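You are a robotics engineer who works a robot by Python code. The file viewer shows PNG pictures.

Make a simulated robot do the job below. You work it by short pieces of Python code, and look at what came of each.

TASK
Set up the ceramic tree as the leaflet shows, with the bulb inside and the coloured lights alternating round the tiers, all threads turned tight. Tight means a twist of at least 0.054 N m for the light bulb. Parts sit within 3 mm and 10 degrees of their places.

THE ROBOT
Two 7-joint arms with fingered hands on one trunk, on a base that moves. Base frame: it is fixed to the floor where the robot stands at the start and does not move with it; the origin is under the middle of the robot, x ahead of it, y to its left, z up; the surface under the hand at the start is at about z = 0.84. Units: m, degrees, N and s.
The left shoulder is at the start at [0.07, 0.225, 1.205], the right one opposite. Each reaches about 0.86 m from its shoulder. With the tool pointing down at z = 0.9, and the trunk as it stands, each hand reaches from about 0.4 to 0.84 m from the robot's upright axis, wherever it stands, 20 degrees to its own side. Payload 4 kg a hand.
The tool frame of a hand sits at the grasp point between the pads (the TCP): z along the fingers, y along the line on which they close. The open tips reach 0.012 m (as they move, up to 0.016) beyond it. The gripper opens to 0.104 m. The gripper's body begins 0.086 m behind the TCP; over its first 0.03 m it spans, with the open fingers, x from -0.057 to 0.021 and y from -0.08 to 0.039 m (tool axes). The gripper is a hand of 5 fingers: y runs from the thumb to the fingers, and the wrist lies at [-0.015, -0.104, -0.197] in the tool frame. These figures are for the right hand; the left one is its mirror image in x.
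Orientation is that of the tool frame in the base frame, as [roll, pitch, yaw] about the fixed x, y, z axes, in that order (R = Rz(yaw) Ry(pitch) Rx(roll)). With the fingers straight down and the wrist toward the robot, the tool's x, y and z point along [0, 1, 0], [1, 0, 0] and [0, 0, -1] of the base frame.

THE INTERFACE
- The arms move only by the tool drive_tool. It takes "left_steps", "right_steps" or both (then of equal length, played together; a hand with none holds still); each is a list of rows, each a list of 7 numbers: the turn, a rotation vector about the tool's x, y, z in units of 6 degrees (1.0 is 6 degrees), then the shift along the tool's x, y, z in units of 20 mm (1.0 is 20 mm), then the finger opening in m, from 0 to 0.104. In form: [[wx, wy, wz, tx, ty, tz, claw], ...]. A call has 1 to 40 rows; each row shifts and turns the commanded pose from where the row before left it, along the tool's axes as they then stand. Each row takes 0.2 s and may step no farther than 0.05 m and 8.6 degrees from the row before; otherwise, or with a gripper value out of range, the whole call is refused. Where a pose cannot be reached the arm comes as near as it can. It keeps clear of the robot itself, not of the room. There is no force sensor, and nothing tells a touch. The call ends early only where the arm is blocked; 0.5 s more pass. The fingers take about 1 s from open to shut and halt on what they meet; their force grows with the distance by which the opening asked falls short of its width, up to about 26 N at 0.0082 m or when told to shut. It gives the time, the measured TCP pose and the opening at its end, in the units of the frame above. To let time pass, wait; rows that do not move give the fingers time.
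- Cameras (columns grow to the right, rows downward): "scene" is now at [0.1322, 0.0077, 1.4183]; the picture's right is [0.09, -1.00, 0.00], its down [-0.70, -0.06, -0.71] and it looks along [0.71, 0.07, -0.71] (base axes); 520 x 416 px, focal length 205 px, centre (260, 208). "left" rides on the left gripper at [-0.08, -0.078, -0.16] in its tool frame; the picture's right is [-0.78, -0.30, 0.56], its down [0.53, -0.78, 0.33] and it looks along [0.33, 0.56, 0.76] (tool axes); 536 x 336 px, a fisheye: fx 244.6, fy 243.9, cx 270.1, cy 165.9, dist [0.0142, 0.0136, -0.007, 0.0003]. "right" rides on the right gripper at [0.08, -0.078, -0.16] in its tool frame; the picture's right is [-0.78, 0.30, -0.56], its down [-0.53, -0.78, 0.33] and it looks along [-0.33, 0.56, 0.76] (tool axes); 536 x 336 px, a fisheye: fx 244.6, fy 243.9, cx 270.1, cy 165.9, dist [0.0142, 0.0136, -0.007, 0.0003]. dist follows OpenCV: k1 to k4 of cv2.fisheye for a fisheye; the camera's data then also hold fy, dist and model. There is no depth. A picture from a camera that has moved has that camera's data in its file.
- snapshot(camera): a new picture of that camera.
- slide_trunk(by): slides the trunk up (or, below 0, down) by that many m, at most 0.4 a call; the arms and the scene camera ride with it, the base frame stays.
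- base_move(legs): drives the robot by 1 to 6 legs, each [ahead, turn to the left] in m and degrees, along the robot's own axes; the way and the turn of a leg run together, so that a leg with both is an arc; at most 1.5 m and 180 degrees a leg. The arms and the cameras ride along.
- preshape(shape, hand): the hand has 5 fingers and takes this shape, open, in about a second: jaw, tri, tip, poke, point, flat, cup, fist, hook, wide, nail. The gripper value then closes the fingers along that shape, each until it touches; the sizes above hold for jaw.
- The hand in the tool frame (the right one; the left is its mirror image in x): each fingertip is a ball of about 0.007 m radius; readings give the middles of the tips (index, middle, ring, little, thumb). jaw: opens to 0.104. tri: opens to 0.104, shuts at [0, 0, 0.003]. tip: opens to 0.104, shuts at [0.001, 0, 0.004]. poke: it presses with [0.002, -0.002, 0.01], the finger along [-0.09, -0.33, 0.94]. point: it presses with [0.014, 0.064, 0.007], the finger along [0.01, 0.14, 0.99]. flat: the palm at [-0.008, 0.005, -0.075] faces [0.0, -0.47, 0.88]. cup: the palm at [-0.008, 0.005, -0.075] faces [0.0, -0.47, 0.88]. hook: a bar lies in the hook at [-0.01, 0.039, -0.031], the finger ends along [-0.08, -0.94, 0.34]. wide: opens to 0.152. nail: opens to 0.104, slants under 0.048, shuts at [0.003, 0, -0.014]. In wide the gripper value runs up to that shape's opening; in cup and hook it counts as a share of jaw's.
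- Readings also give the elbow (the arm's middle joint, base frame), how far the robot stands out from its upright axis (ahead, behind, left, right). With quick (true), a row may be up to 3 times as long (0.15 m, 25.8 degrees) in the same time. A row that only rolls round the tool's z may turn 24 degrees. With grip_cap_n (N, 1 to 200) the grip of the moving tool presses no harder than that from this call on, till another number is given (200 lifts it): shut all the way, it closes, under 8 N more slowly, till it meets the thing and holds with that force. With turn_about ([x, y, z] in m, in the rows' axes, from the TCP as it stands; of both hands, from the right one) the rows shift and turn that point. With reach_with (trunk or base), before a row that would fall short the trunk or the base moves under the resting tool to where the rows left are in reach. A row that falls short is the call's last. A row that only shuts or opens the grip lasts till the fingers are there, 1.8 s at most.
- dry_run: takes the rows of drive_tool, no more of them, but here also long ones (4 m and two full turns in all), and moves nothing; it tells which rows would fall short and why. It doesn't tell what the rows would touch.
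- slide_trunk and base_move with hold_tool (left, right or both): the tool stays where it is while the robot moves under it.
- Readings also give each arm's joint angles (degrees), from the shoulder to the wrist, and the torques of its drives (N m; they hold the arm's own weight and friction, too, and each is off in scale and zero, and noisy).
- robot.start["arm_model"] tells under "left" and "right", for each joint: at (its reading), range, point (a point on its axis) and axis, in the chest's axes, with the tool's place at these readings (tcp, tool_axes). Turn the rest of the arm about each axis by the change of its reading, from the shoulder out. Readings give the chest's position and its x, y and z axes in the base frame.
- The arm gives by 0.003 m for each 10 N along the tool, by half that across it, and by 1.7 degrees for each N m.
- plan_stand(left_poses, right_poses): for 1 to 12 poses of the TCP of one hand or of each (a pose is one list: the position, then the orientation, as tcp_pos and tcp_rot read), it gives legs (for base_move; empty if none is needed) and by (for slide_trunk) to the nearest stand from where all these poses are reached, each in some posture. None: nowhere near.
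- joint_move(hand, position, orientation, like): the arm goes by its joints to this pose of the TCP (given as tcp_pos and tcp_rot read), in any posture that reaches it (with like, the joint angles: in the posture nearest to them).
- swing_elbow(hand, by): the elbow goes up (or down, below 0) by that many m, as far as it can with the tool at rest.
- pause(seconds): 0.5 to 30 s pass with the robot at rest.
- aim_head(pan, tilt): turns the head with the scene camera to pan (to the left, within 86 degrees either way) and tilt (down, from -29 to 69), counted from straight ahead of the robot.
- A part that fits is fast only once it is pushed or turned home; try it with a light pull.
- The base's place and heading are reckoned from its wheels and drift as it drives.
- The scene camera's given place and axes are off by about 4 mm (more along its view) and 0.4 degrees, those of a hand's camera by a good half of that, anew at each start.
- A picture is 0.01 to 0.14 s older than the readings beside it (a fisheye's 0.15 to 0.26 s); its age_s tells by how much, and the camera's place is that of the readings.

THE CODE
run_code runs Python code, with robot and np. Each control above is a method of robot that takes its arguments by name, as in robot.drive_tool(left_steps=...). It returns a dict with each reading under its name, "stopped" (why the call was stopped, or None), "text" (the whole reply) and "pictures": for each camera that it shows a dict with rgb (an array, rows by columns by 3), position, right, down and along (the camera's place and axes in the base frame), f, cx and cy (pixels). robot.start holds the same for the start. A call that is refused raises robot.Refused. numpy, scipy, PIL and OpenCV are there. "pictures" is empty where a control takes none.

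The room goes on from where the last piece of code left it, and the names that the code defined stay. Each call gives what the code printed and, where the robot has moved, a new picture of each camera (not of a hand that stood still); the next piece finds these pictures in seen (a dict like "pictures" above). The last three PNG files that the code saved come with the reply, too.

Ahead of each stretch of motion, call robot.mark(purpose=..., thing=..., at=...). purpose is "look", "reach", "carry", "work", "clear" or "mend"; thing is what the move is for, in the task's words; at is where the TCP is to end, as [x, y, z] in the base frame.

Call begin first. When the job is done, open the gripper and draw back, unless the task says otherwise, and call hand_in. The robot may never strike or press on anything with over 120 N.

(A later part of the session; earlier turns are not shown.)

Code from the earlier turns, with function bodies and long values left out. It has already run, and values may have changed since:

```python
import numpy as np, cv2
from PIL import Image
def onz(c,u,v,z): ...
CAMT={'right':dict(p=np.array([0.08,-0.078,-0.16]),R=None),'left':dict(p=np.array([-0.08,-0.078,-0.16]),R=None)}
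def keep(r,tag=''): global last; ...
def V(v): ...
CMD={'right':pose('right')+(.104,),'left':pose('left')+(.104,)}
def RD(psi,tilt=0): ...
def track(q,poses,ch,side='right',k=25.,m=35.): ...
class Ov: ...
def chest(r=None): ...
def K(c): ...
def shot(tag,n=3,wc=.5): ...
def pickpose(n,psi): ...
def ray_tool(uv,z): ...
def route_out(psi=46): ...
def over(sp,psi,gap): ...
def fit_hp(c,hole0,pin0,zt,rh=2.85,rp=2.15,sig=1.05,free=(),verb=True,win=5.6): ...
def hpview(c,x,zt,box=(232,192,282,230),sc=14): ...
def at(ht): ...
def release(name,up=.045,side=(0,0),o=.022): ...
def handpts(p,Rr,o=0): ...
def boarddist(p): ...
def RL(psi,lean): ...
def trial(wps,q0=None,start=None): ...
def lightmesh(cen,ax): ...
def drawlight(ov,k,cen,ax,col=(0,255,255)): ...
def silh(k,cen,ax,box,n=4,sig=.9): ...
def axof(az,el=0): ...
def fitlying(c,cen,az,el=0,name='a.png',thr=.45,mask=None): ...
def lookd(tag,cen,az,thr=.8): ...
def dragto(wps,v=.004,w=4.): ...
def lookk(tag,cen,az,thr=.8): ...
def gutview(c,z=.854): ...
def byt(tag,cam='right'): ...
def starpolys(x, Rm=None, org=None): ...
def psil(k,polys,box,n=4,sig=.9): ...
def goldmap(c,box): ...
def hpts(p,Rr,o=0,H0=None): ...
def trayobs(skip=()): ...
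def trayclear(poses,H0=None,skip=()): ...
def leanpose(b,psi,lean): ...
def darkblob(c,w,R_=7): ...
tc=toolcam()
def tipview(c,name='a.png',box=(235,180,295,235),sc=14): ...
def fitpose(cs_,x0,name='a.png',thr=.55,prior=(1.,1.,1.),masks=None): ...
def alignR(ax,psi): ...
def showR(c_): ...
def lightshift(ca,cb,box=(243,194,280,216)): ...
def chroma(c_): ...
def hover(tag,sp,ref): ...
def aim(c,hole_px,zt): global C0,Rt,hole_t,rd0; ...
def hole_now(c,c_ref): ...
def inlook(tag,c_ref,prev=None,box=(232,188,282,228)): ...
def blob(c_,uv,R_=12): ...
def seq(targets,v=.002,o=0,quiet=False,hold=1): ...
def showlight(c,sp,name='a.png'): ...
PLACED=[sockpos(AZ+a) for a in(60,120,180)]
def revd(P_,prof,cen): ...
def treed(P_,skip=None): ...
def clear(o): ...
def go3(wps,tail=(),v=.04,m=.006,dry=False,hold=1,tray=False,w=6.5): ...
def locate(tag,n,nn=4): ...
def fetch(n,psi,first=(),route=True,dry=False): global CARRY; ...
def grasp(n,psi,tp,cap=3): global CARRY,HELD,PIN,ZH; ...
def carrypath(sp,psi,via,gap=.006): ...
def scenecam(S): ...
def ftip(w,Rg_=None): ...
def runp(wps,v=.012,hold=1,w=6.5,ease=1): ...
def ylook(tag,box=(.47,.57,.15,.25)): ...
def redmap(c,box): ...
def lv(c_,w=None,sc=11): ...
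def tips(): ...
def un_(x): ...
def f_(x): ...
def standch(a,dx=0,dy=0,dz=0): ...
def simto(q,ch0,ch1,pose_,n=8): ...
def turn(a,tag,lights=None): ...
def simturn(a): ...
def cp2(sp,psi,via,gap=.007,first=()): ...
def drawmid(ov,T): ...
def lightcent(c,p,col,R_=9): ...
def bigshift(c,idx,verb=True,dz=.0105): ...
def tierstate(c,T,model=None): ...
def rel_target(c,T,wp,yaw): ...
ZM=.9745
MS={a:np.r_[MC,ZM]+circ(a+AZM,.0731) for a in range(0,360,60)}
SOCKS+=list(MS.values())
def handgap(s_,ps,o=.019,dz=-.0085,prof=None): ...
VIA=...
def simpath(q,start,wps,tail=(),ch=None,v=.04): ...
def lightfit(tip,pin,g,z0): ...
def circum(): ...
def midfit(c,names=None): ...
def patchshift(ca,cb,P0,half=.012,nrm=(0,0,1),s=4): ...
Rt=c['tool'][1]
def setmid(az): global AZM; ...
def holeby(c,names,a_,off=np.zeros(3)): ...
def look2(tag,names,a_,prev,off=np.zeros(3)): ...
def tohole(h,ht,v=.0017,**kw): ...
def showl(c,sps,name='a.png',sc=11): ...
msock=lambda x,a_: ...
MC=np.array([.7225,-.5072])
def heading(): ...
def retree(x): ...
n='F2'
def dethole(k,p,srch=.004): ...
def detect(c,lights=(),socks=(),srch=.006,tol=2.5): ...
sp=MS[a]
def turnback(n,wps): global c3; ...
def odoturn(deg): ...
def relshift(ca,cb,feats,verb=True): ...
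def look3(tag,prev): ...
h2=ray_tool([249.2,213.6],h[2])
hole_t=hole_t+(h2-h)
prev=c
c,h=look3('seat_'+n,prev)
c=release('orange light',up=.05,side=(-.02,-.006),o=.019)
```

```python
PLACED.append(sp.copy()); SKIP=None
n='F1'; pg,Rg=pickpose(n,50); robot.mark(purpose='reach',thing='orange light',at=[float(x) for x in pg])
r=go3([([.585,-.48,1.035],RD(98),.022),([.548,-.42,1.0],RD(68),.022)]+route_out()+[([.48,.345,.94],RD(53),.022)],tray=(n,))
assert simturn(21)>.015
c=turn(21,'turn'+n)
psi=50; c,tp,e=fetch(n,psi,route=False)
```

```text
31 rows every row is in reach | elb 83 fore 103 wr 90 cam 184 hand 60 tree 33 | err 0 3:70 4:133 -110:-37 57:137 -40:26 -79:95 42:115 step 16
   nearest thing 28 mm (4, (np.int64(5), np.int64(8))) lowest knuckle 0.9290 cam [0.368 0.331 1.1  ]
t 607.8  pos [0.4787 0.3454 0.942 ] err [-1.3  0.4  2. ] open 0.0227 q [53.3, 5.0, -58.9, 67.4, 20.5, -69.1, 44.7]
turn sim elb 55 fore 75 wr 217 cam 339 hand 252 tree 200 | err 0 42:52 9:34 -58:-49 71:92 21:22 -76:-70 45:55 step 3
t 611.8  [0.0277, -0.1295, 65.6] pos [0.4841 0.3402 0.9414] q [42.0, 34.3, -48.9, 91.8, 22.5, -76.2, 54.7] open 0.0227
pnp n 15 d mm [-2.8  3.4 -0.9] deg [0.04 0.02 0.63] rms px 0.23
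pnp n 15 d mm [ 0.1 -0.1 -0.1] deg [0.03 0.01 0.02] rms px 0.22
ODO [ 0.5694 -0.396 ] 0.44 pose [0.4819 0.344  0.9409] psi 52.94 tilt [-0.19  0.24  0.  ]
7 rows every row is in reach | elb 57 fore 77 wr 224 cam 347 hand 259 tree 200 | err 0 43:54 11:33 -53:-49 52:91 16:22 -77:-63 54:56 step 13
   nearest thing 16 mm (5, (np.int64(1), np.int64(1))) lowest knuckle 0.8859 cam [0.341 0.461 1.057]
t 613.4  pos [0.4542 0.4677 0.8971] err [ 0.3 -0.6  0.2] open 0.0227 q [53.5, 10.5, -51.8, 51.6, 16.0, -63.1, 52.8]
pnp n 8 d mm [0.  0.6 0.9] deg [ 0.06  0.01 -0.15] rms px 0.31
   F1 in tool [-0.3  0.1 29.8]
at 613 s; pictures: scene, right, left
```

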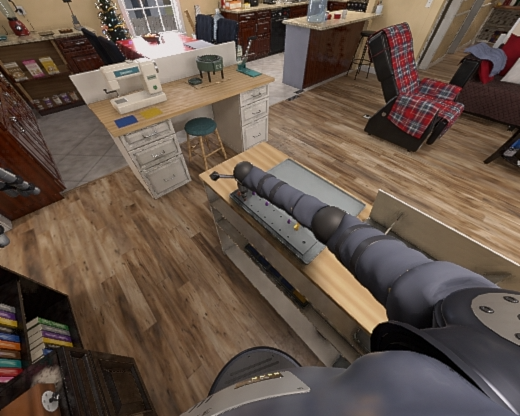

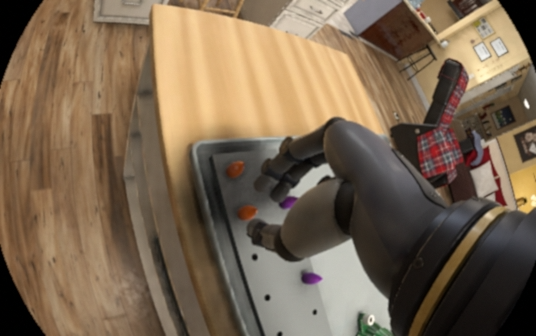

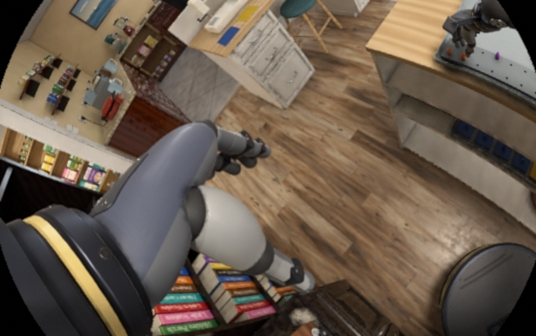

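```python
pg,Rg=pickpose(n,48); trayclear([(pg,Rg,.021)],skip=(n,)); print(last['right_elbow'])
a=60; sp=MS[a]; DEST=sp+[0,0,.016]; c2=grasp(n,48,tp,cap=7)
```

```text
nearest thing 6 mm (0, (np.int64(1), np.int64(0))) lowest knuckle 0.8619 cam [0.341 0.465 1.033]
[0.412, 0.0666, 1.1259]
6 rows every row is in reach | elb 139 fore 159 wr 331 cam 458 hand 379 tree 200 | err 0 53:53 9:10 -52:-52 47:52 14:16 -63:-60 53:56 step 2
t 615.1  pos [0.4541 0.4683 0.873 ] err [ 0.2 -0.   0.1] open 0.0217 q [52.8, 8.4, -52.0, 46.6, 13.9, -60.0, 55.1]
pnp n 5 d mm [ 0.7  0.3 -1.4] deg [ 0.03  0.   -0.37] rms px 0.17
   F1 in tool [ 0.3 -0.2  3.5]
t 616.4 open 0.0041 tips [[9.4, 9.2, 4.0], [-8.3, 9.4, 4.2], [0.3, -10.9, 2.8]] 
pnp n 4 d mm [ 1.2  0.4 -1.3] deg [ 0.03  0.01 -0.5 ] rms px 0.21
   F1 in tool [ 0.7 -0.6  3.9]
t 617.9 stopped None pos [0.4537 0.4675 0.907 ] err mm [-0.2 -0.8  0.1] deg [-0.2  0.3  0.1] open 0.004 q [54.4, 10.8, -52.9, 52.7, 16.4, -65.3, 55.1]
   tips [[9.2, 7.4, 3.8], [-8.9, 9.0, 4.0], [0.1, -10.1, 3.0]] held [ 0.5 -0.4] 3.7
at 618 s; pictures: scene, right, a.png
```

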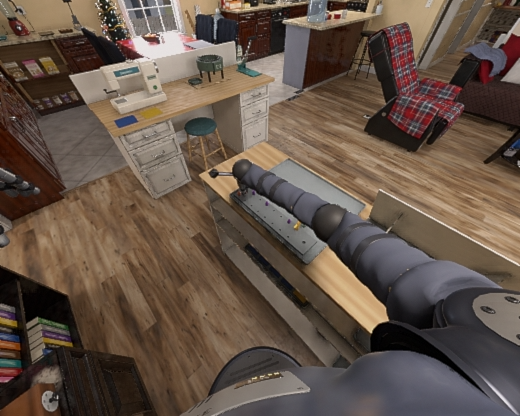

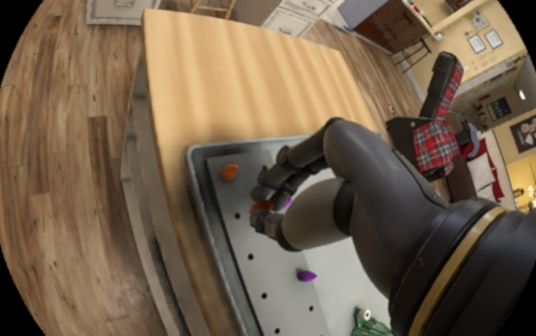

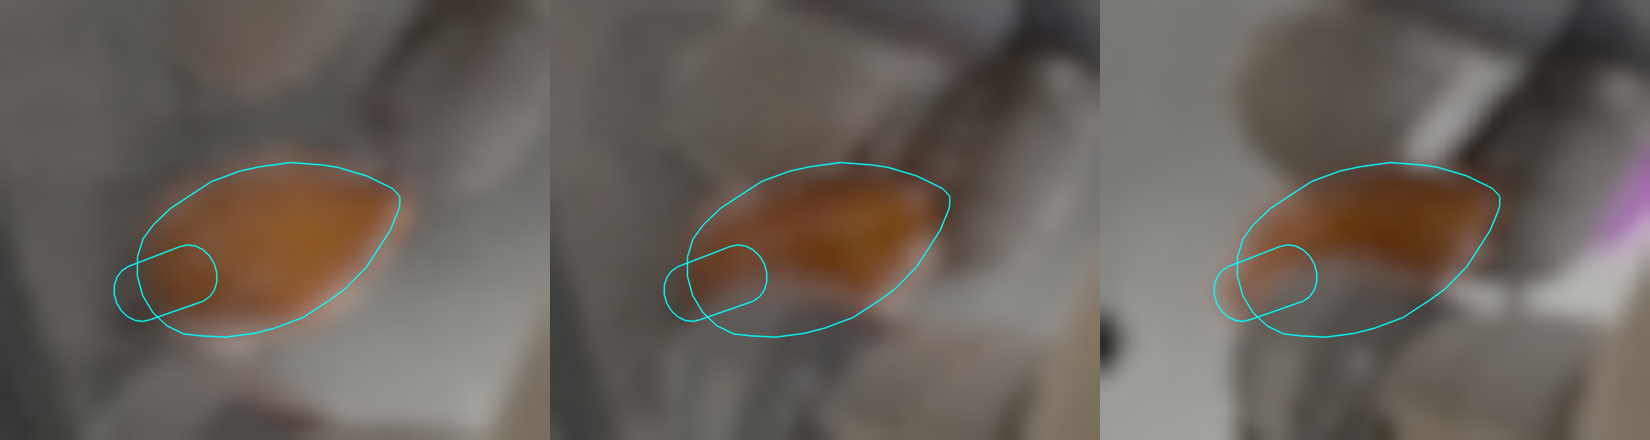

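```python
c=turnback(n,[([.468,.43,.926],RD(49),0),([.503,.335,.935],RD(50),0)]); odoturn(.25)
SKIP=sp; PIN=np.array([.0001,.0006]); ZH=.0045
for ps in (-2,2,8):
    o=go3(*cp2(sp,ps,VIA[a],gap=.008,first=[([.503,.27,.962],RD(48),0)]),v=.039,dry=True); print([round(1e3*clear(x)['cam']) for x in o][-14:],o[-1]['q'].round())
    pa,Ra=over(sp,ps,-.009); o2=track(o[-1]['q'],[(pa,Ra,0)],chest(),k=0); print({k:round(v*1e3) for k,v in clear(o2[0]).items()},(pa+Ra@CAMT['right']['p']).round(3))
```

```text
9 rows every row is in reach | elb 48 fore 68 wr 198 cam 321 hand 233 tree 200 | err 0 41:54 12:36 -53:-48 56:91 16:22 -75:-66 55:56 step 7
   nearest thing 32 mm (0, (np.int64(1), np.int64(1))) lowest knuckle 0.8991 cam [0.39  0.327 1.095]
t 620.0  pos [0.5017 0.3345 0.934 ] err [-1.3 -0.5 -1. ] open 0.0058 q [40.8, 36.0, -47.9, 90.8, 22.1, -75.0, 55.9]
0.0058 66.04284061932808
turn sim elb 56 fore 76 wr 198 cam 321 hand 233 tree 200 | err 0 42:53 6:33 -58:-49 66:88 20:21 -75:-68 45:55 step 3
t 623.8  [0.0285, -0.1297, 44.7] pos [0.4996 0.3376 0.9348] q [52.6, 6.1, -57.3, 66.1, 19.8, -68.3, 45.0] open 0.0065
pnp n 15 d mm [ 3.2 -2.7 -0.6] deg [ 0.    0.   -0.34] rms px 0.27
pnp n 16 d mm [ 0.  -0.  -0.1] deg [ 0. -0.  0.] rms px 0.27
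ODO [ 1.7575 -0.1149] 0.1 pose [0.5031 0.3354 0.9345] psi 50.08 tilt [-0.15  0.2   0.  ]
44.80361538360799 0.0065 [-0.603   2.0513]
35 rows every row is in reach | elb 67 fore 80 wr 59 cam 34 hand 69 tree 19 | err 0 -4:76 8:143 -113:-41 69:139 -68:25 -82:30 46:170 step 20
[177, 165, 152, 139, 115, 97, 82, 59, 52, 47, 43, 38, 34, 34] [ -4. 118. -63.  90. -25.  -2. 170.]
{'up': 312, 'elb': 301, 'fore': 69, 'wr': 53, 'cam': 21, 'hand': 79, 'tree': 10} [ 0.685 -0.361  1.149]
35 rows every row is in reach | elb 67 fore 85 wr 64 cam 31 hand 69 tree 19 | err 0 -0:76 8:143 -113:-41 69:139 -68:25 -82:30 46:171 step 20
[177, 166, 153, 140, 117, 99, 82, 58, 50, 45, 40, 35, 31, 31] [  4. 116. -67.  89. -33.   1. 171.]
{'up': 313, 'elb': 302, 'fore': 75, 'wr': 58, 'cam': 17, 'hand': 81, 'tree': 9} [ 0.68  -0.367  1.149]
35 rows every row is in reach | elb 67 fore 87 wr 71 cam 29 hand 69 tree 17 | err 0 -0:76 8:143 -113:-41 69:139 -68:25 -82:30 46:169 step 20
[177, 166, 153, 140, 117, 98, 82, 57, 48, 43, 38, 33, 29, 29] [ 18. 114. -74.  87. -41.   7. 167.]
{'up': 313, 'elb': 303, 'fore': 84, 'wr': 66, 'cam': 15, 'hand': 85, 'tree': 8} [ 0.672 -0.376  1.149]
at 624 s; pictures: scene, right, left, a.png
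```

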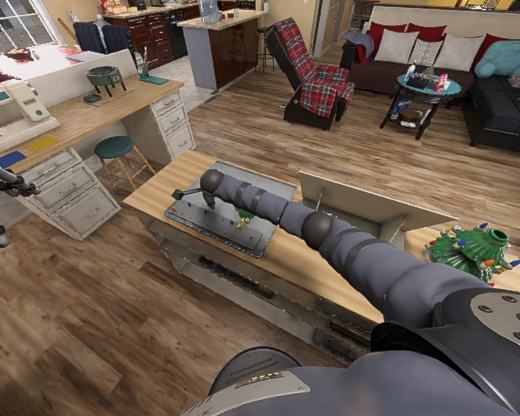

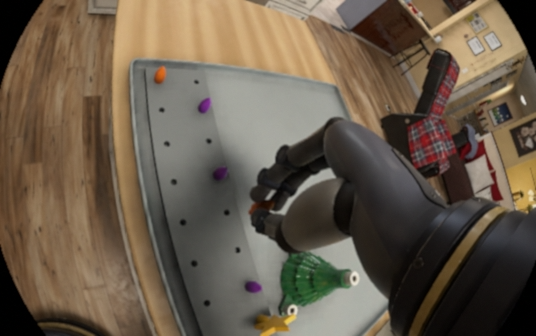

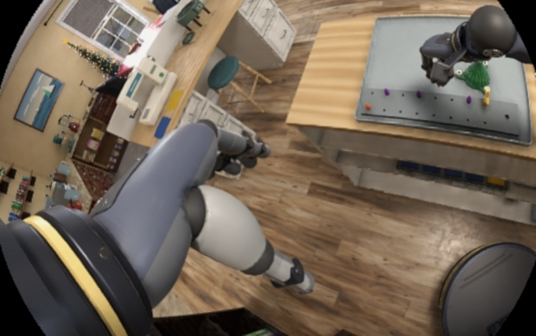

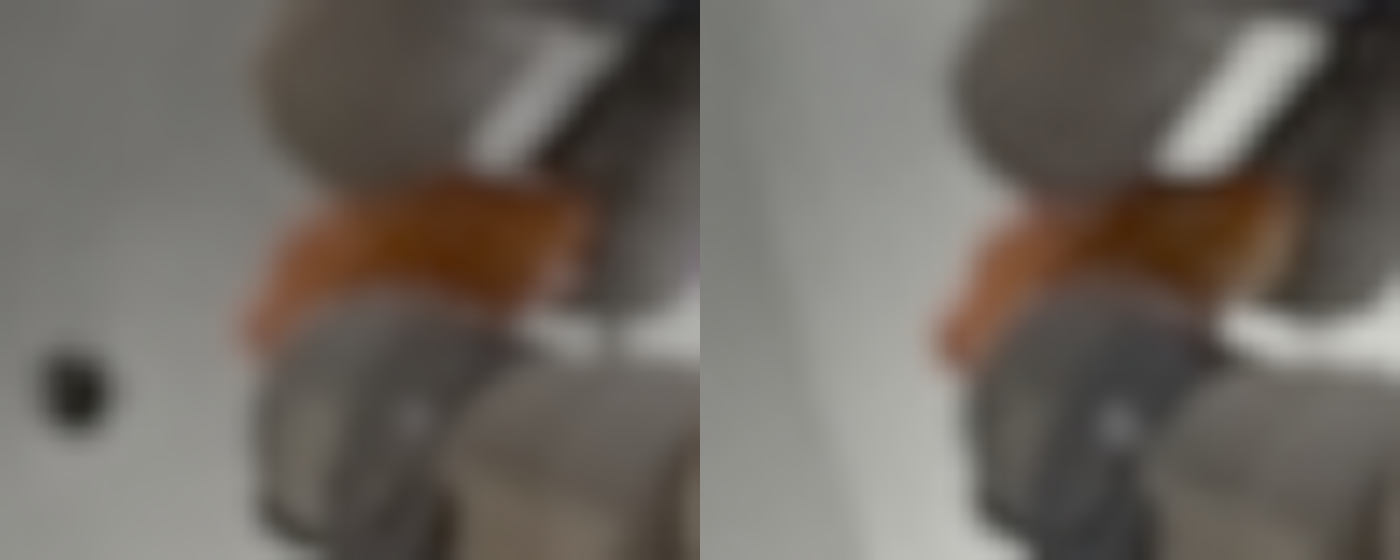

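```python
for t in ['closedF1','liftF1','midF1','backF1','closedF2','liftF2','midF2','backF2','h_F2','in_F2']:
    c_=byt(t); print(t,c_['rd']['time'],c_['rd']['right_opening'],(np.array(c_['rd']['right_fingertips'])[[0,1,4]]*1e3).round(1).tolist())
cn=shot('chk'+n,10); print(lightshift(c,cn),last['right_opening'])
ims=[Ov(byt(t),(238,188,286,224),11,gamma=.55).im for t in ['liftF1','midF1','chkF1','liftF2','backF2','h_F2']]
Image.fromarray(np.vstack([np.hstack(ims[i:i+3]) for i in (0,3)])).save('a.png')
```

```text
closedF1 616.4 0.0041 [[9.4, 9.2, 4.0], [-8.3, 9.4, 4.2], [0.3, -10.9, 2.8]]
liftF1 617.9 0.004 [[9.2, 7.4, 3.8], [-8.9, 9.0, 4.0], [0.1, -10.1, 3.0]]
midF1 620.0 0.0058 [[8.9, 6.5, 2.7], [-7.6, 8.8, 4.1], [-0.2, -9.1, 2.0]]
backF1 623.8 0.0065 [[8.9, 7.9, 2.6], [-9.0, 9.4, 4.1], [-0.2, -9.1, 2.0]]
closedF2 580.8 0.0039 [[9.5, 7.6, 3.9], [-7.4, 9.8, 4.5], [-0.3, -9.7, 2.8]]
liftF2 582.4 0.0037 [[9.5, 7.6, 3.9], [-9.6, 10.0, 4.5], [-0.3, -9.7, 2.8]]
midF2 584.2 0.0037 [[9.5, 7.6, 3.9], [-9.6, 10.0, 4.5], [-0.3, -9.7, 2.8]]
backF2 587.0 0.0035 [[8.6, 7.3, 4.1], [-8.9, 9.4, 3.6], [-0.3, -9.7, 2.8]]
h_F2 594.7 0.0051 [[9.0, 5.9, 4.0], [-8.9, 9.4, 3.6], [0.8, -9.0, 2.4]]
in_F2 595.8 0.0038 [[9.0, 5.9, 4.0], [-8.9, 9.4, 3.6], [1.5, -9.0, 2.4]]
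(array([ 0.01, -0.01]), np.float32(-0.1), 1.0) 0.0065
at 624 s; pictures: a.png
```

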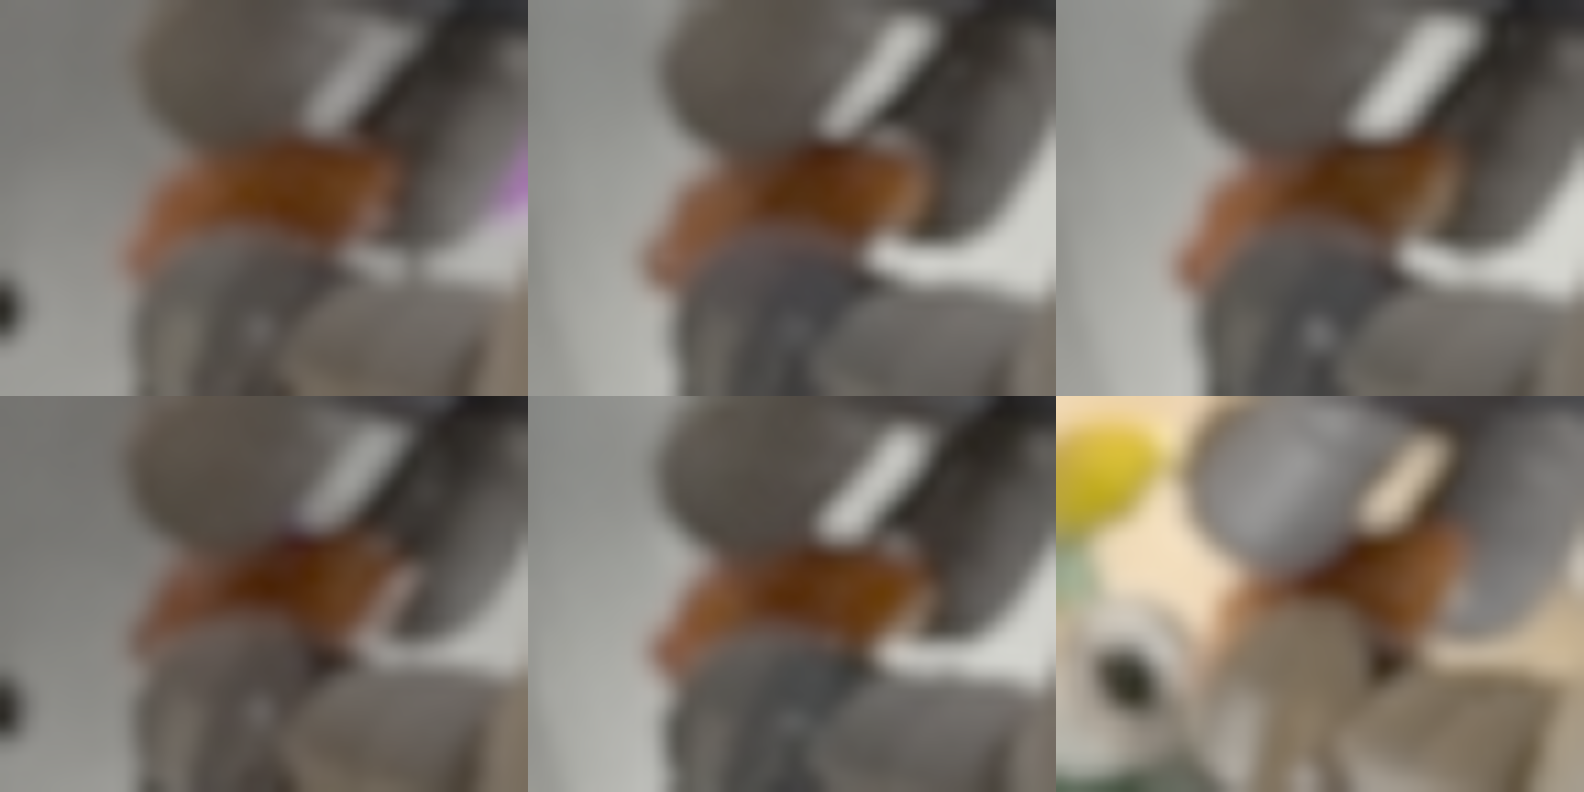

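```python
PIN=np.array([0,0.]); robot.mark(purpose='carry',thing='orange light',at=[float(x) for x in DEST])
r=go3(*cp2(sp,-2,VIA[a],gap=.008,first=[([.503,.27,.962],RD(48),0)]),v=.038)
H0,st=hover('h_'+n,sp,cn); print(last['right_opening'],(np.array(last['right_fingertips'])[[0,1,4]]*1e3).round(1).tolist(),circum())
```

```text
36 rows every row is in reach | elb 67 fore 80 wr 59 cam 34 hand 70 tree 19 | err 0 -4:76 8:143 -113:-41 69:139 -68:25 -82:31 46:169 step 18
t 631.5  pos [ 0.7601 -0.4451  1.0074] err [-1.3  0.2  0.9] open 0.0048 q [-2.7, 118.4, -63.8, 90.5, -11.2, -1.6, 155.4]
plate [0. 0. 0.] 0.49 gap 8.7 pred hole px [246.1 211.9] pin px [250.2 211.2]
0.0048 [[8.7, 7.2, 3.2], [-9.0, 8.6, 3.1], [0.1, -9.0, 2.9]] [-0.6346  1.7727]
at 632 s; pictures: scene, right, a.png
```

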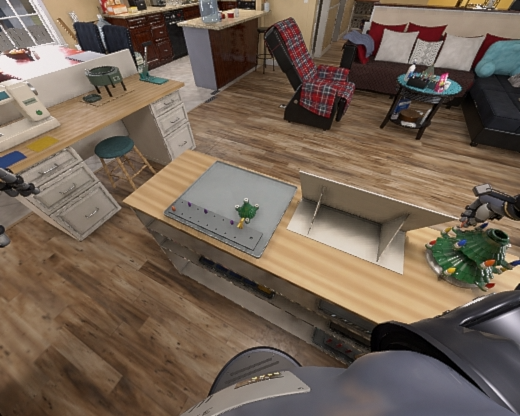

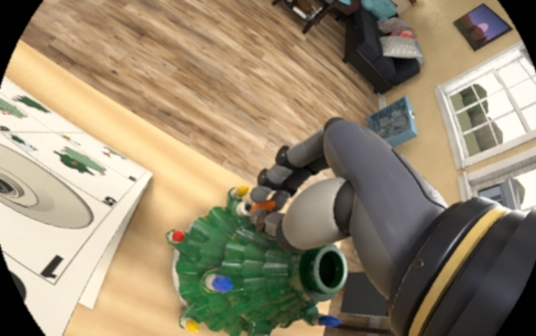

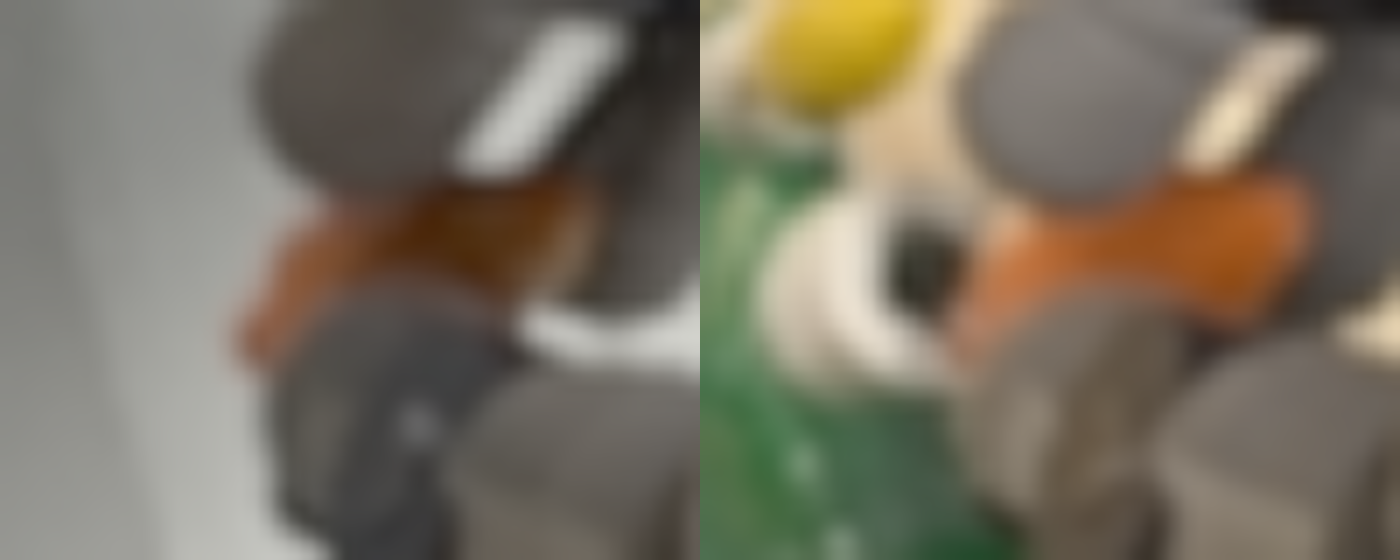

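```python
H0=shot('h2_'+n,14); zt=st[2]; k=K(H0)
x1=fit_hp(H0,np.array([247.7,206.6]),None,zt,rh=3,sig=.95,win=4.2)
box=(236,192,280,222); ov=Ov(H0,box,20,gamma=.7); h=ray_tool(x1[:2],zt); ov.hc(tc,h,.003); ov.hc(tc,h,.0072)
cen,ax=lightfit([275.2,202.3],[251.0,211.6],circum(),5.8); drawlight(ov,tc,cen,ax)
Image.fromarray(np.hstack([Ov(H0,box,20,gamma=.7).im,ov.im])).save('b.png'); print(h*1e3)
for nm,P0,col in (('b120',MS[120],'b'),('b240',MS[240],'b'),('r91',SOCKS[1],'r'),('y151',SOCKS[2],'y')):
    q=lightcent(H0,P0+[0,0,.0105],col,14 if nm=='b120' else 9); print(nm,None if q is None else ((onz(k,*q,P0[2]+.0105)-P0)[:2]*1e3).round(1))
print('hole',((onz(k,*x1[:2],ZM)-sp)*1e3).round(1))
```

```text
hole [247.35 207.51] pin [0. 0.] r [3.   2.15 0.95] rms 12.0
light [-0.98  0.75  6.13 -0.01  0.03] [ 0.1 -0.5  0.  -0.3 -0.4 -1.   0.3] tilt 1.9 pin end [-0.8  0.2 23.9]
[ 0.2585  5.65   32.7402]
b120 [ 4.9 -0.7]
b240 [3.5 0.1]
r91 [5.3 1.4]
y151 None
hole [4.4 0.3 0. ]
at 632 s; pictures: b.png
```

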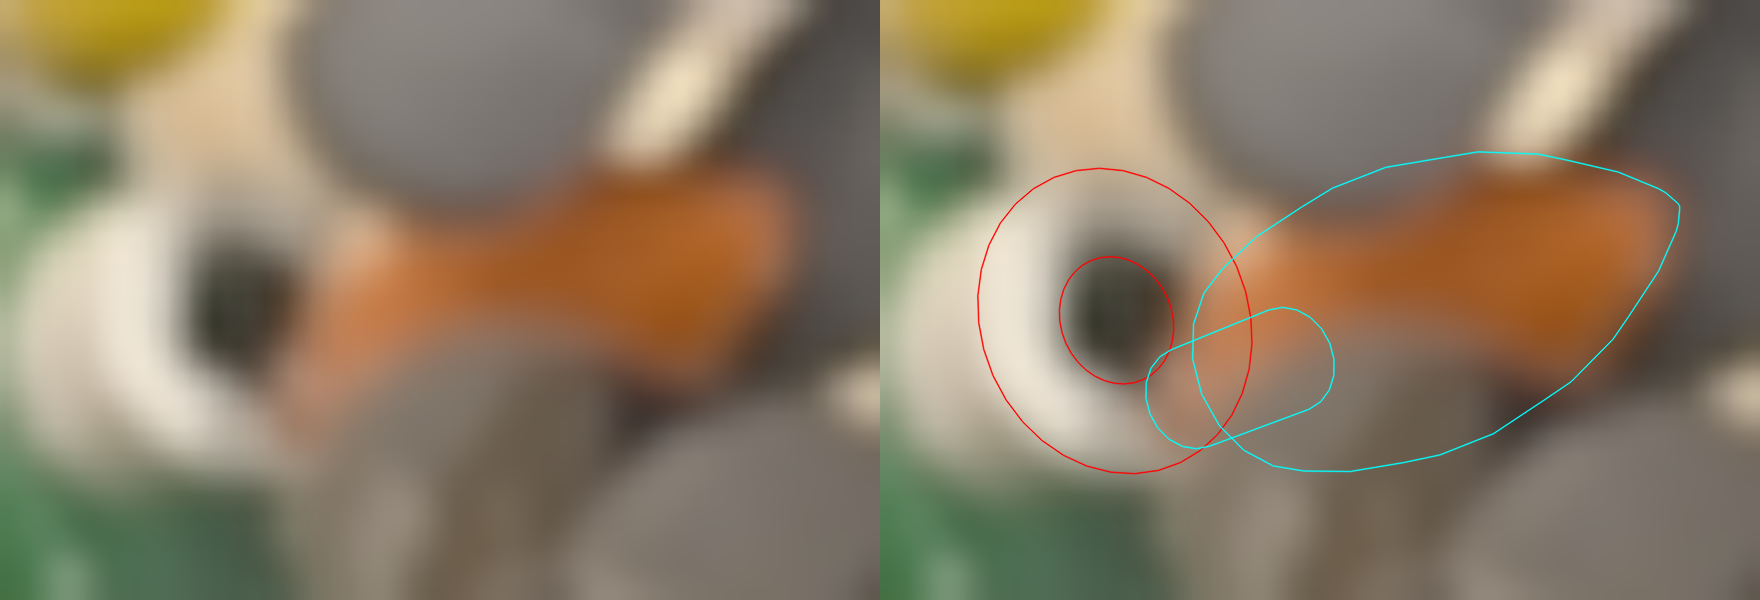

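```python
retree(np.r_[MC+[.0043,0],ZM]); H0=shot('h3_'+n,12)
FEAT=[(MS[120]+[0,0,.008],.014),(SOCKS[1]+[0,0,.006],.014),(np.r_[MC,1.034],.019)]
aim(H0,np.array([247.5,207.4]),zt); pin_t=ray_tool([251.1,211.6],.024); c=H0
p=CMD['right'][0]; d=Rt@(hole_t-pin_t-[0,0,.004]); seq([p+d*[1,1,.45],p+d],v=.0025); c,h=look3('in_'+n,H0); print(pin_t*1e3)
```

```text
odo turned -0.28
t 632.8  pos [ 0.7631 -0.4444  1.0031] err [-0.4  1.3  1.3]
   scene shift [ 1.47  0.45 -1.09] res [-0.1 -0.  -0.1  0.1  0.2 -0. ]
   hole in tool [-0.9  0.5 29.5] px [248.1 212.3] F [ 0.8 -0.4 -1.7] open 0.0053 [-0.6  2.1]
[-0.9353  0.1127 24.    ]
at 633 s; pictures: scene, right, a.png
```

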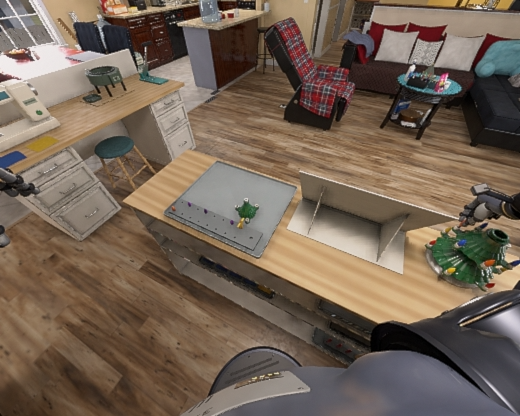

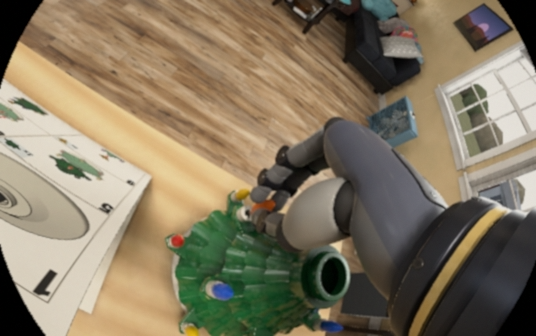

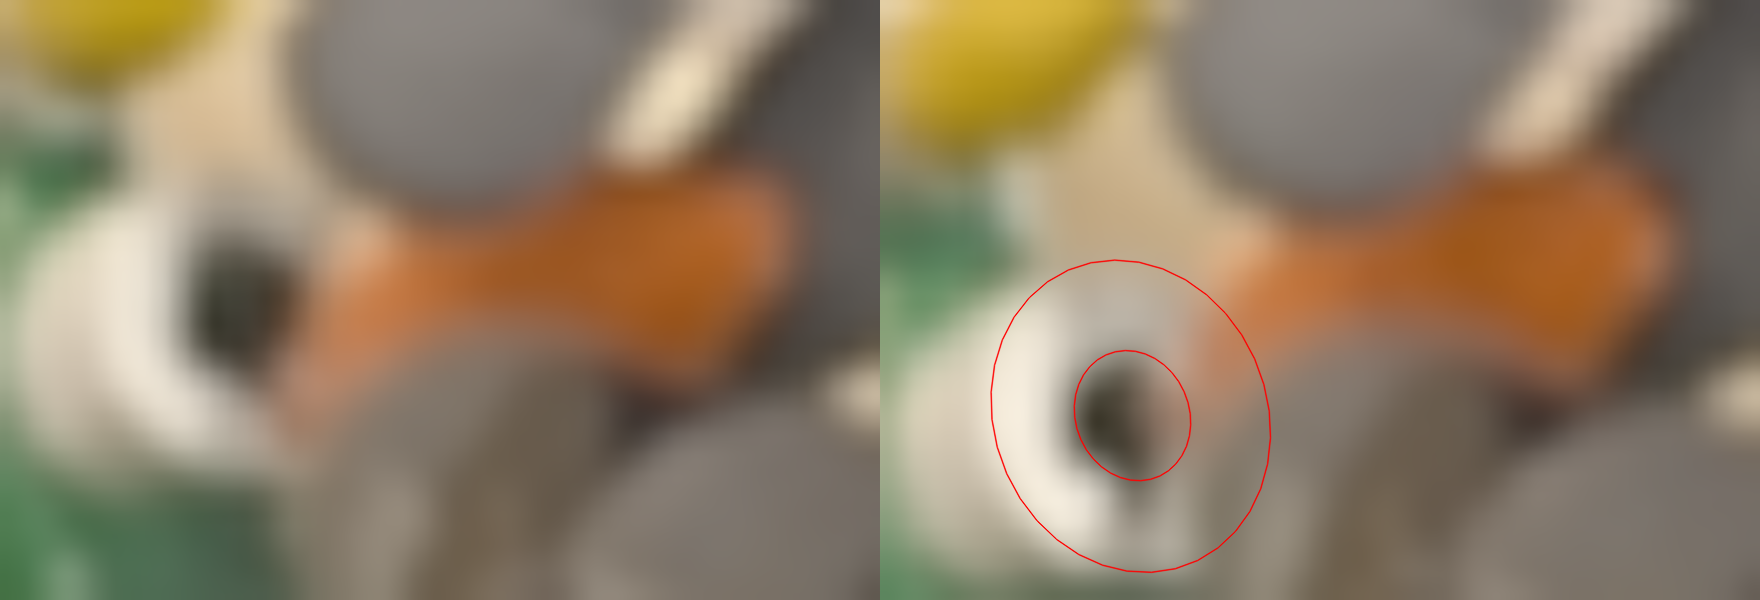

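```python
h2=ray_tool([247.85,212.55],h[2]); hole_t=hole_t+(h2-h); rd0=dict(last)
tohole(h2,[-.0009,.0001,.0212],v=.002); prev=c; c,h=look3('in2_'+n,prev); print(lightshift(prev,c,(256,196,280,212)))
```

```text
t 634.2  err [-1.7  0.2  2.4]
   scene shift [ 1.43 -0.11  0.24] res [-0.  -0.1 -0.3 -0.   0.4  0.1]
   hole in tool [-1.4  0.5 20.5] px [253.6 210.7] F [-0.   0.4 -0.4] open 0.0053 [-0.6  2.1]
(array([ 0.17, -0.12]), np.float32(-0.6), 0.999)
at 634 s; pictures: scene, right, a.png
```

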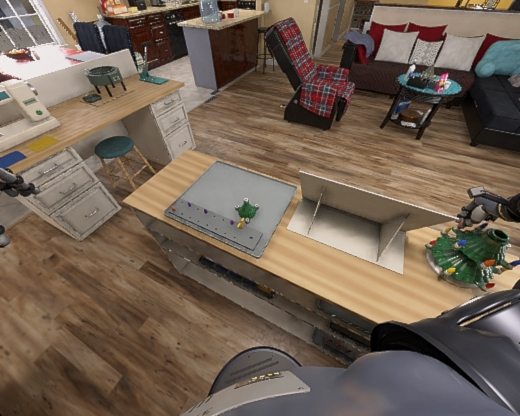

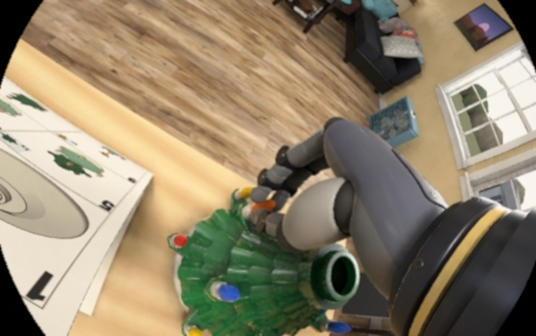

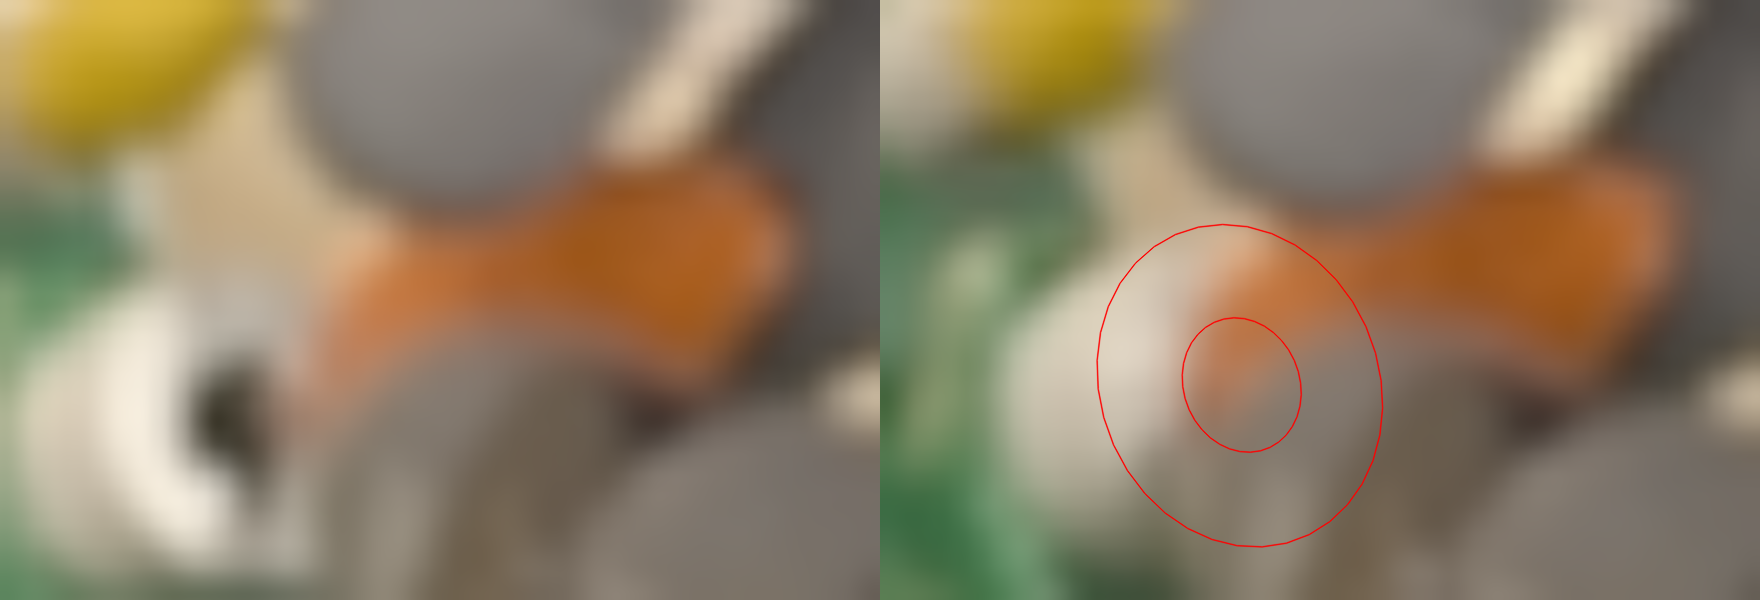

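```python
robot.mark(purpose='work',thing='orange light',at=[float(x) for x in sp+[0,0,.015]])
tohole(h,[-.001,.0006,.0163]); prev=c; c,h=look3('seat_'+n,prev); print(lightshift(prev,c,(256,196,280,212)))
```

```text
t 635.6  err [-0.5  0.7  3. ]
   scene shift [ 1.4  -0.48  0.14] res [-0.  -0.1 -0.2 -0.   0.3  0.1]
   hole in tool [-1.2  0.4 17.8] px [255.1 210.2] F [ 0.8  0.2 -1.8] open 0.0037 [-0.4  1.2]
(array([-0.49,  0.1 ]), np.float32(2.0), 0.996)
at 636 s; pictures: scene, right, a.png
```

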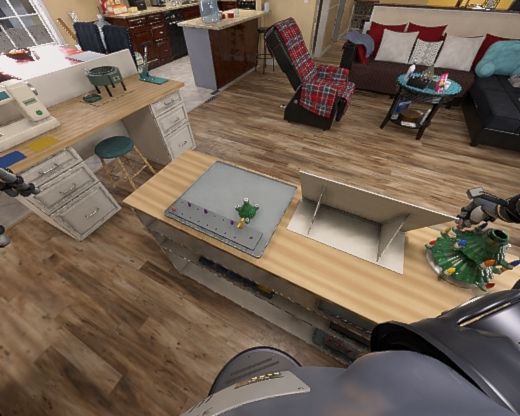

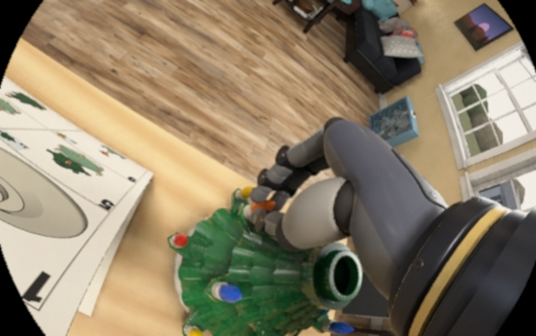

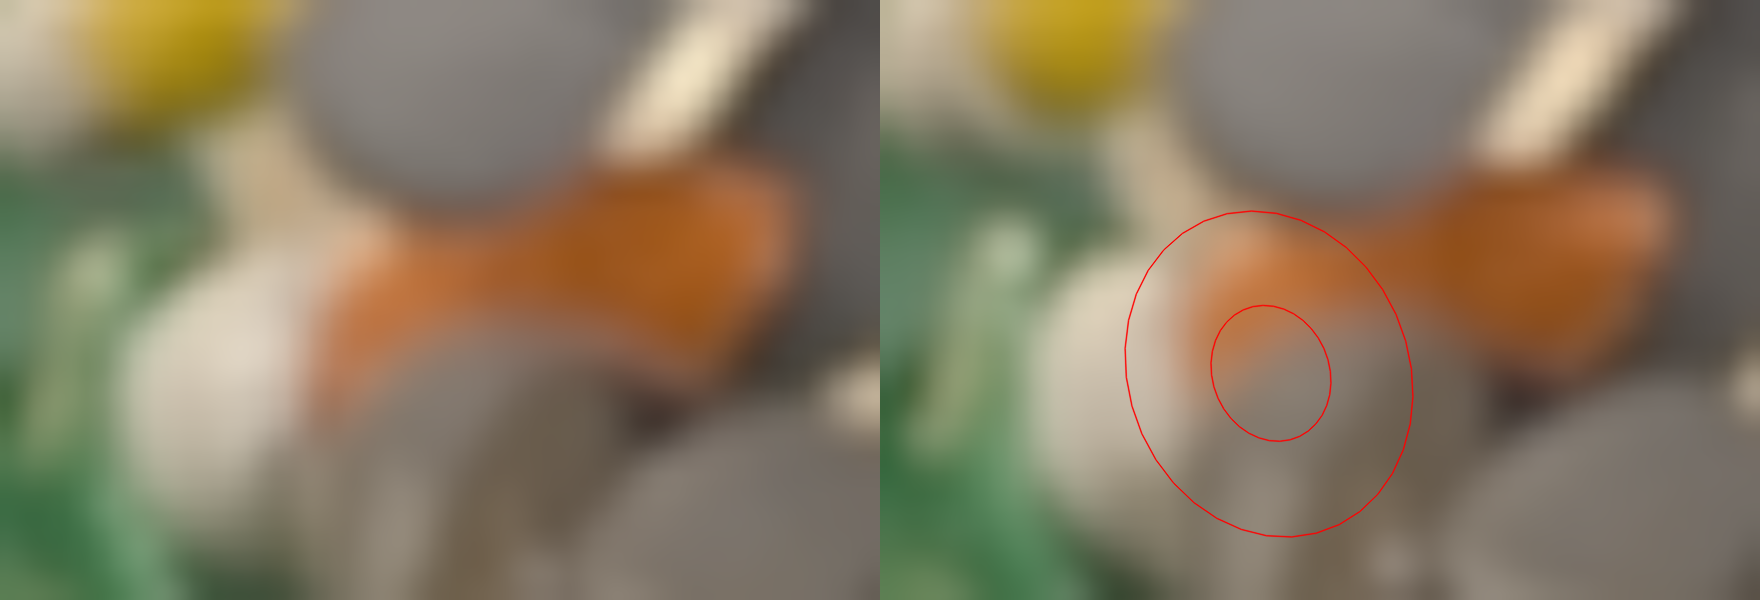

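```python
c=release('orange light',up=.08,side=(.0,-.004),o=.019); CARRY=np.zeros((0,4)); showl(c,[MS[60],MS[120],MS[180]])
```

```text
t 638.0  [ 0.7629 -0.4498  1.0702] 0.0195
at 638 s; pictures: scene, right, a.png
```

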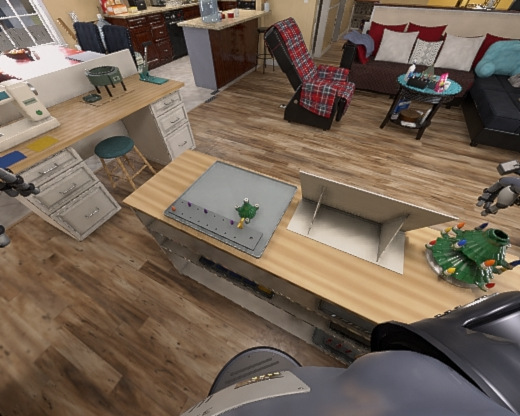

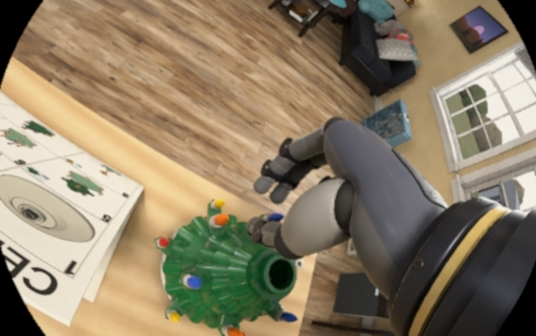

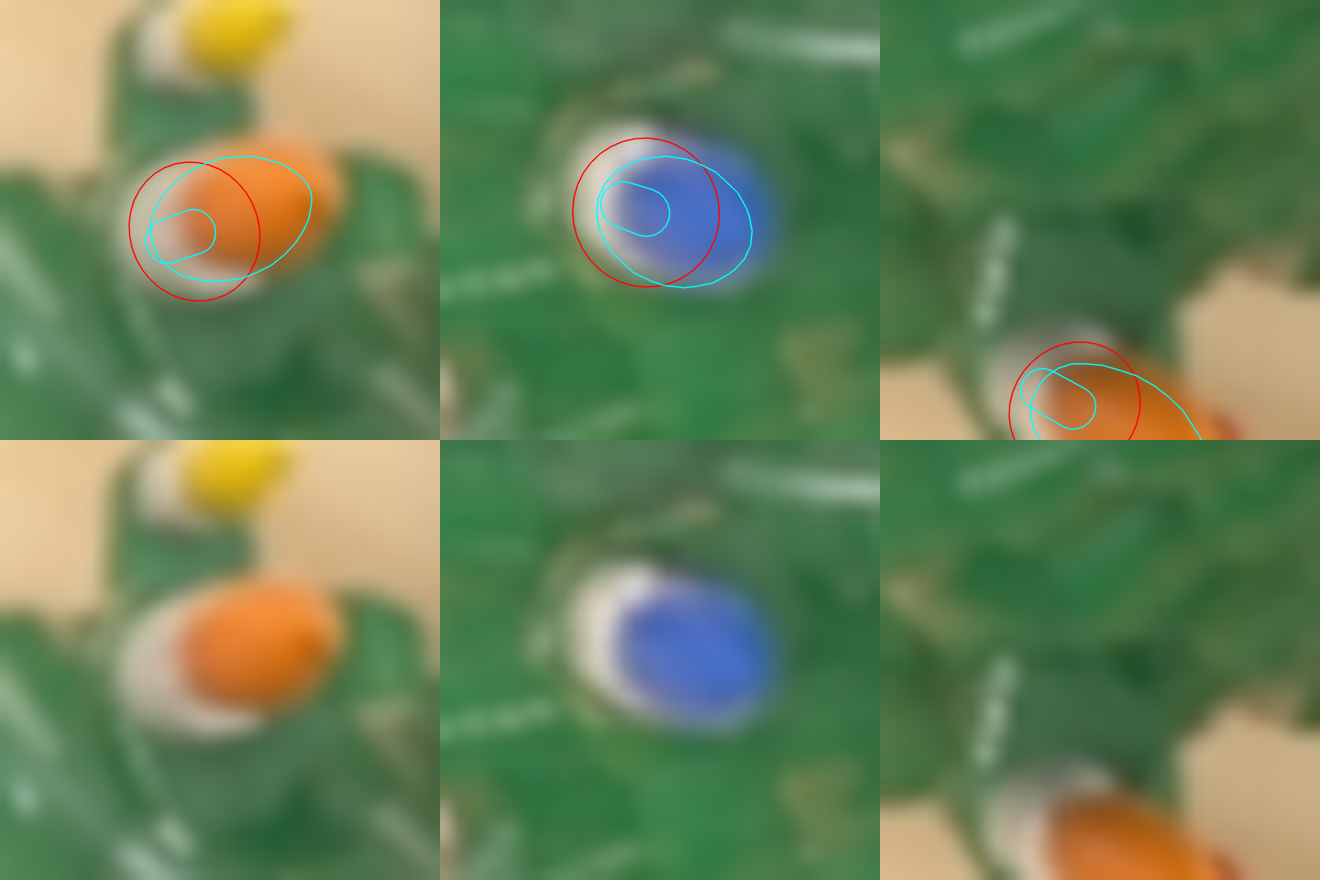

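```python
PLACED.append(sp.copy()); SKIP=None
n='F0'; pg,Rg=pickpose(n,58); robot.mark(purpose='reach',thing='orange light',at=[float(x) for x in pg])
r=go3([([.67,-.475,1.08],RD(17),.022),([.575,-.46,1.03],RD(34),.022)]+route_out()+[([.48,.35,.94],RD(55),.022)],tray=(n,))
assert simturn(28)>.015
c=turn(28,'turn'+n)
psi=58; c,tp,e=fetch(n,psi,route=False); pg,Rg=pickpose(n,psi); trayclear([(pg,Rg,.021)],skip=(n,))
```

```text
30 rows every row is in reach | elb 71 fore 91 wr 92 cam 90 hand 68 tree 35 | err 0 3:58 4:138 -110:-43 66:138 -31:26 -78:20 41:152 step 13
   nearest thing 27 mm (3, (np.int64(0), np.int64(6))) lowest knuckle 0.9290 cam [0.368 0.333 1.1  ]
t 645.1  pos [0.4796 0.352  0.9406] err [-0.4  2.   0.6] open 0.0225 q [56.6, 5.7, -63.8, 65.4, 25.9, -66.2, 45.0]
turn sim elb 27 fore 47 wr 217 cam 339 hand 255 tree 200 | err 0 41:55 10:47 -63:-52 70:97 25:27 -73:-67 47:61 step 5
t 650.0  [0.0279, -0.1288, 72.2] pos [0.486  0.345  0.9405] q [41.6, 46.8, -52.2, 97.3, 27.7, -72.7, 61.0] open 0.0225
pnp n 15 d mm [-5.3  4.2 -1. ] deg [0.03 0.01 0.61] rms px 0.29
pnp n 15 d mm [ 0.  -0.  -0.1] deg [0.02 0.   0.01] rms px 0.29
ODO [ 0.1287 -0.9824] 0.7 pose [0.4812 0.3494 0.9402] psi 55.1 tilt [-0.12  0.35  0.  ]
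8 rows every row is in reach | elb 29 fore 49 wr 223 cam 346 hand 263 tree 200 | err 0 43:57 17:45 -57:-53 47:95 26:28 -73:-56 47:60 step 13
   nearest thing 45 mm (6, (np.int64(14), np.int64(1))) lowest knuckle 0.8862 cam [0.343 0.487 1.057]
t 651.9  pos [0.4532 0.5093 0.8981] err [-0.1 -0.7  0.9] open 0.0225 q [56.3, 17.2, -55.0, 48.2, 24.9, -56.3, 46.7]
pnp n 4 d mm [ 0.8  1.3 -0.2] deg [ 0.02  0.   -0.49] rms px 0.25
   F0 in tool [-0.3 -1.3 29. ]
   nearest thing 25 mm (0, (np.int64(14), np.int64(1))) lowest knuckle 0.8622 cam [0.343 0.487 1.033]
at 652 s; pictures: scene, right, left
```

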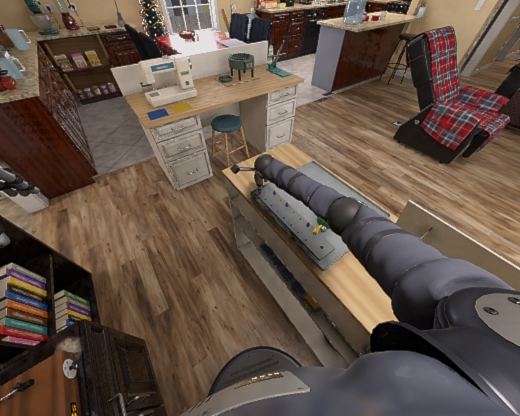

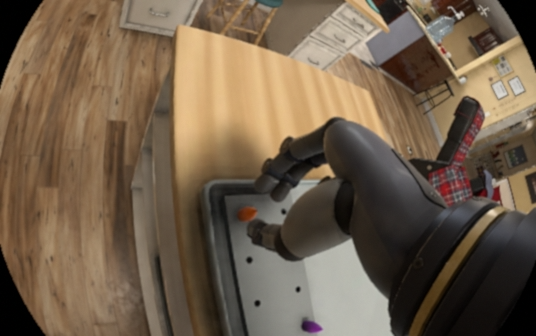

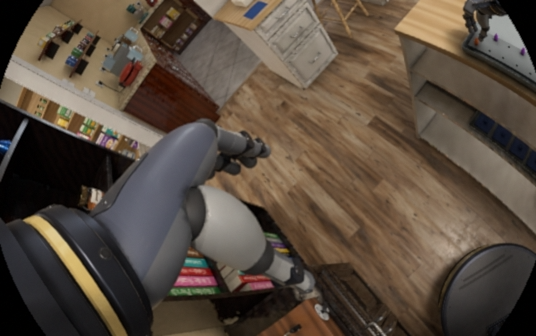

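```python
a=300; sp=MS[a]; DEST=sp+[0,0,.016]; c2=grasp(n,58,tp,cap=7)
```

```text
6 rows every row is in reach | elb 139 fore 159 wr 353 cam 479 hand 416 tree 200 | err 0 56:57 15:17 -55:-55 43:47 25:25 -56:-52 46:46 step 2
t 653.3  pos [0.4523 0.5096 0.8746] err [-1.  -0.4  1.4] open 0.0217 q [55.4, 15.3, -55.1, 43.5, 23.9, -52.4, 46.5]
pnp n 3 d mm [ 1.3  0.2 -1.7] deg [ 0.04  0.01 -0.9 ] rms px 0.32
   F0 in tool [ 0.4 -0.5  3.5]
t 655.2 open 0.0036 tips [[8.2, 7.2, 4.0], [-7.7, 8.6, 4.2], [-0.1, -11.3, 2.7]] 
pnp n 3 d mm [-5.4  0.9  0.4] deg [-0.02 -0.    2.33] rms px 0.92
   F0 in tool [-5.5  2.2  6.1]
t 656.7 stopped None pos [0.4517 0.5095 0.9063] err mm [-1.6 -0.5 -0.9] deg [-0.1 -0.  -0. ] open 0.0032 q [57.2, 18.2, -56.3, 50.0, 26.5, -57.9, 47.3]
   tips [[8.2, 7.2, 4.0], [-8.8, 8.6, 4.0], [0.9, -9.5, 3.4]] held [-2.5  0.8] 4.8
at 657 s; pictures: scene, right, a.png
```

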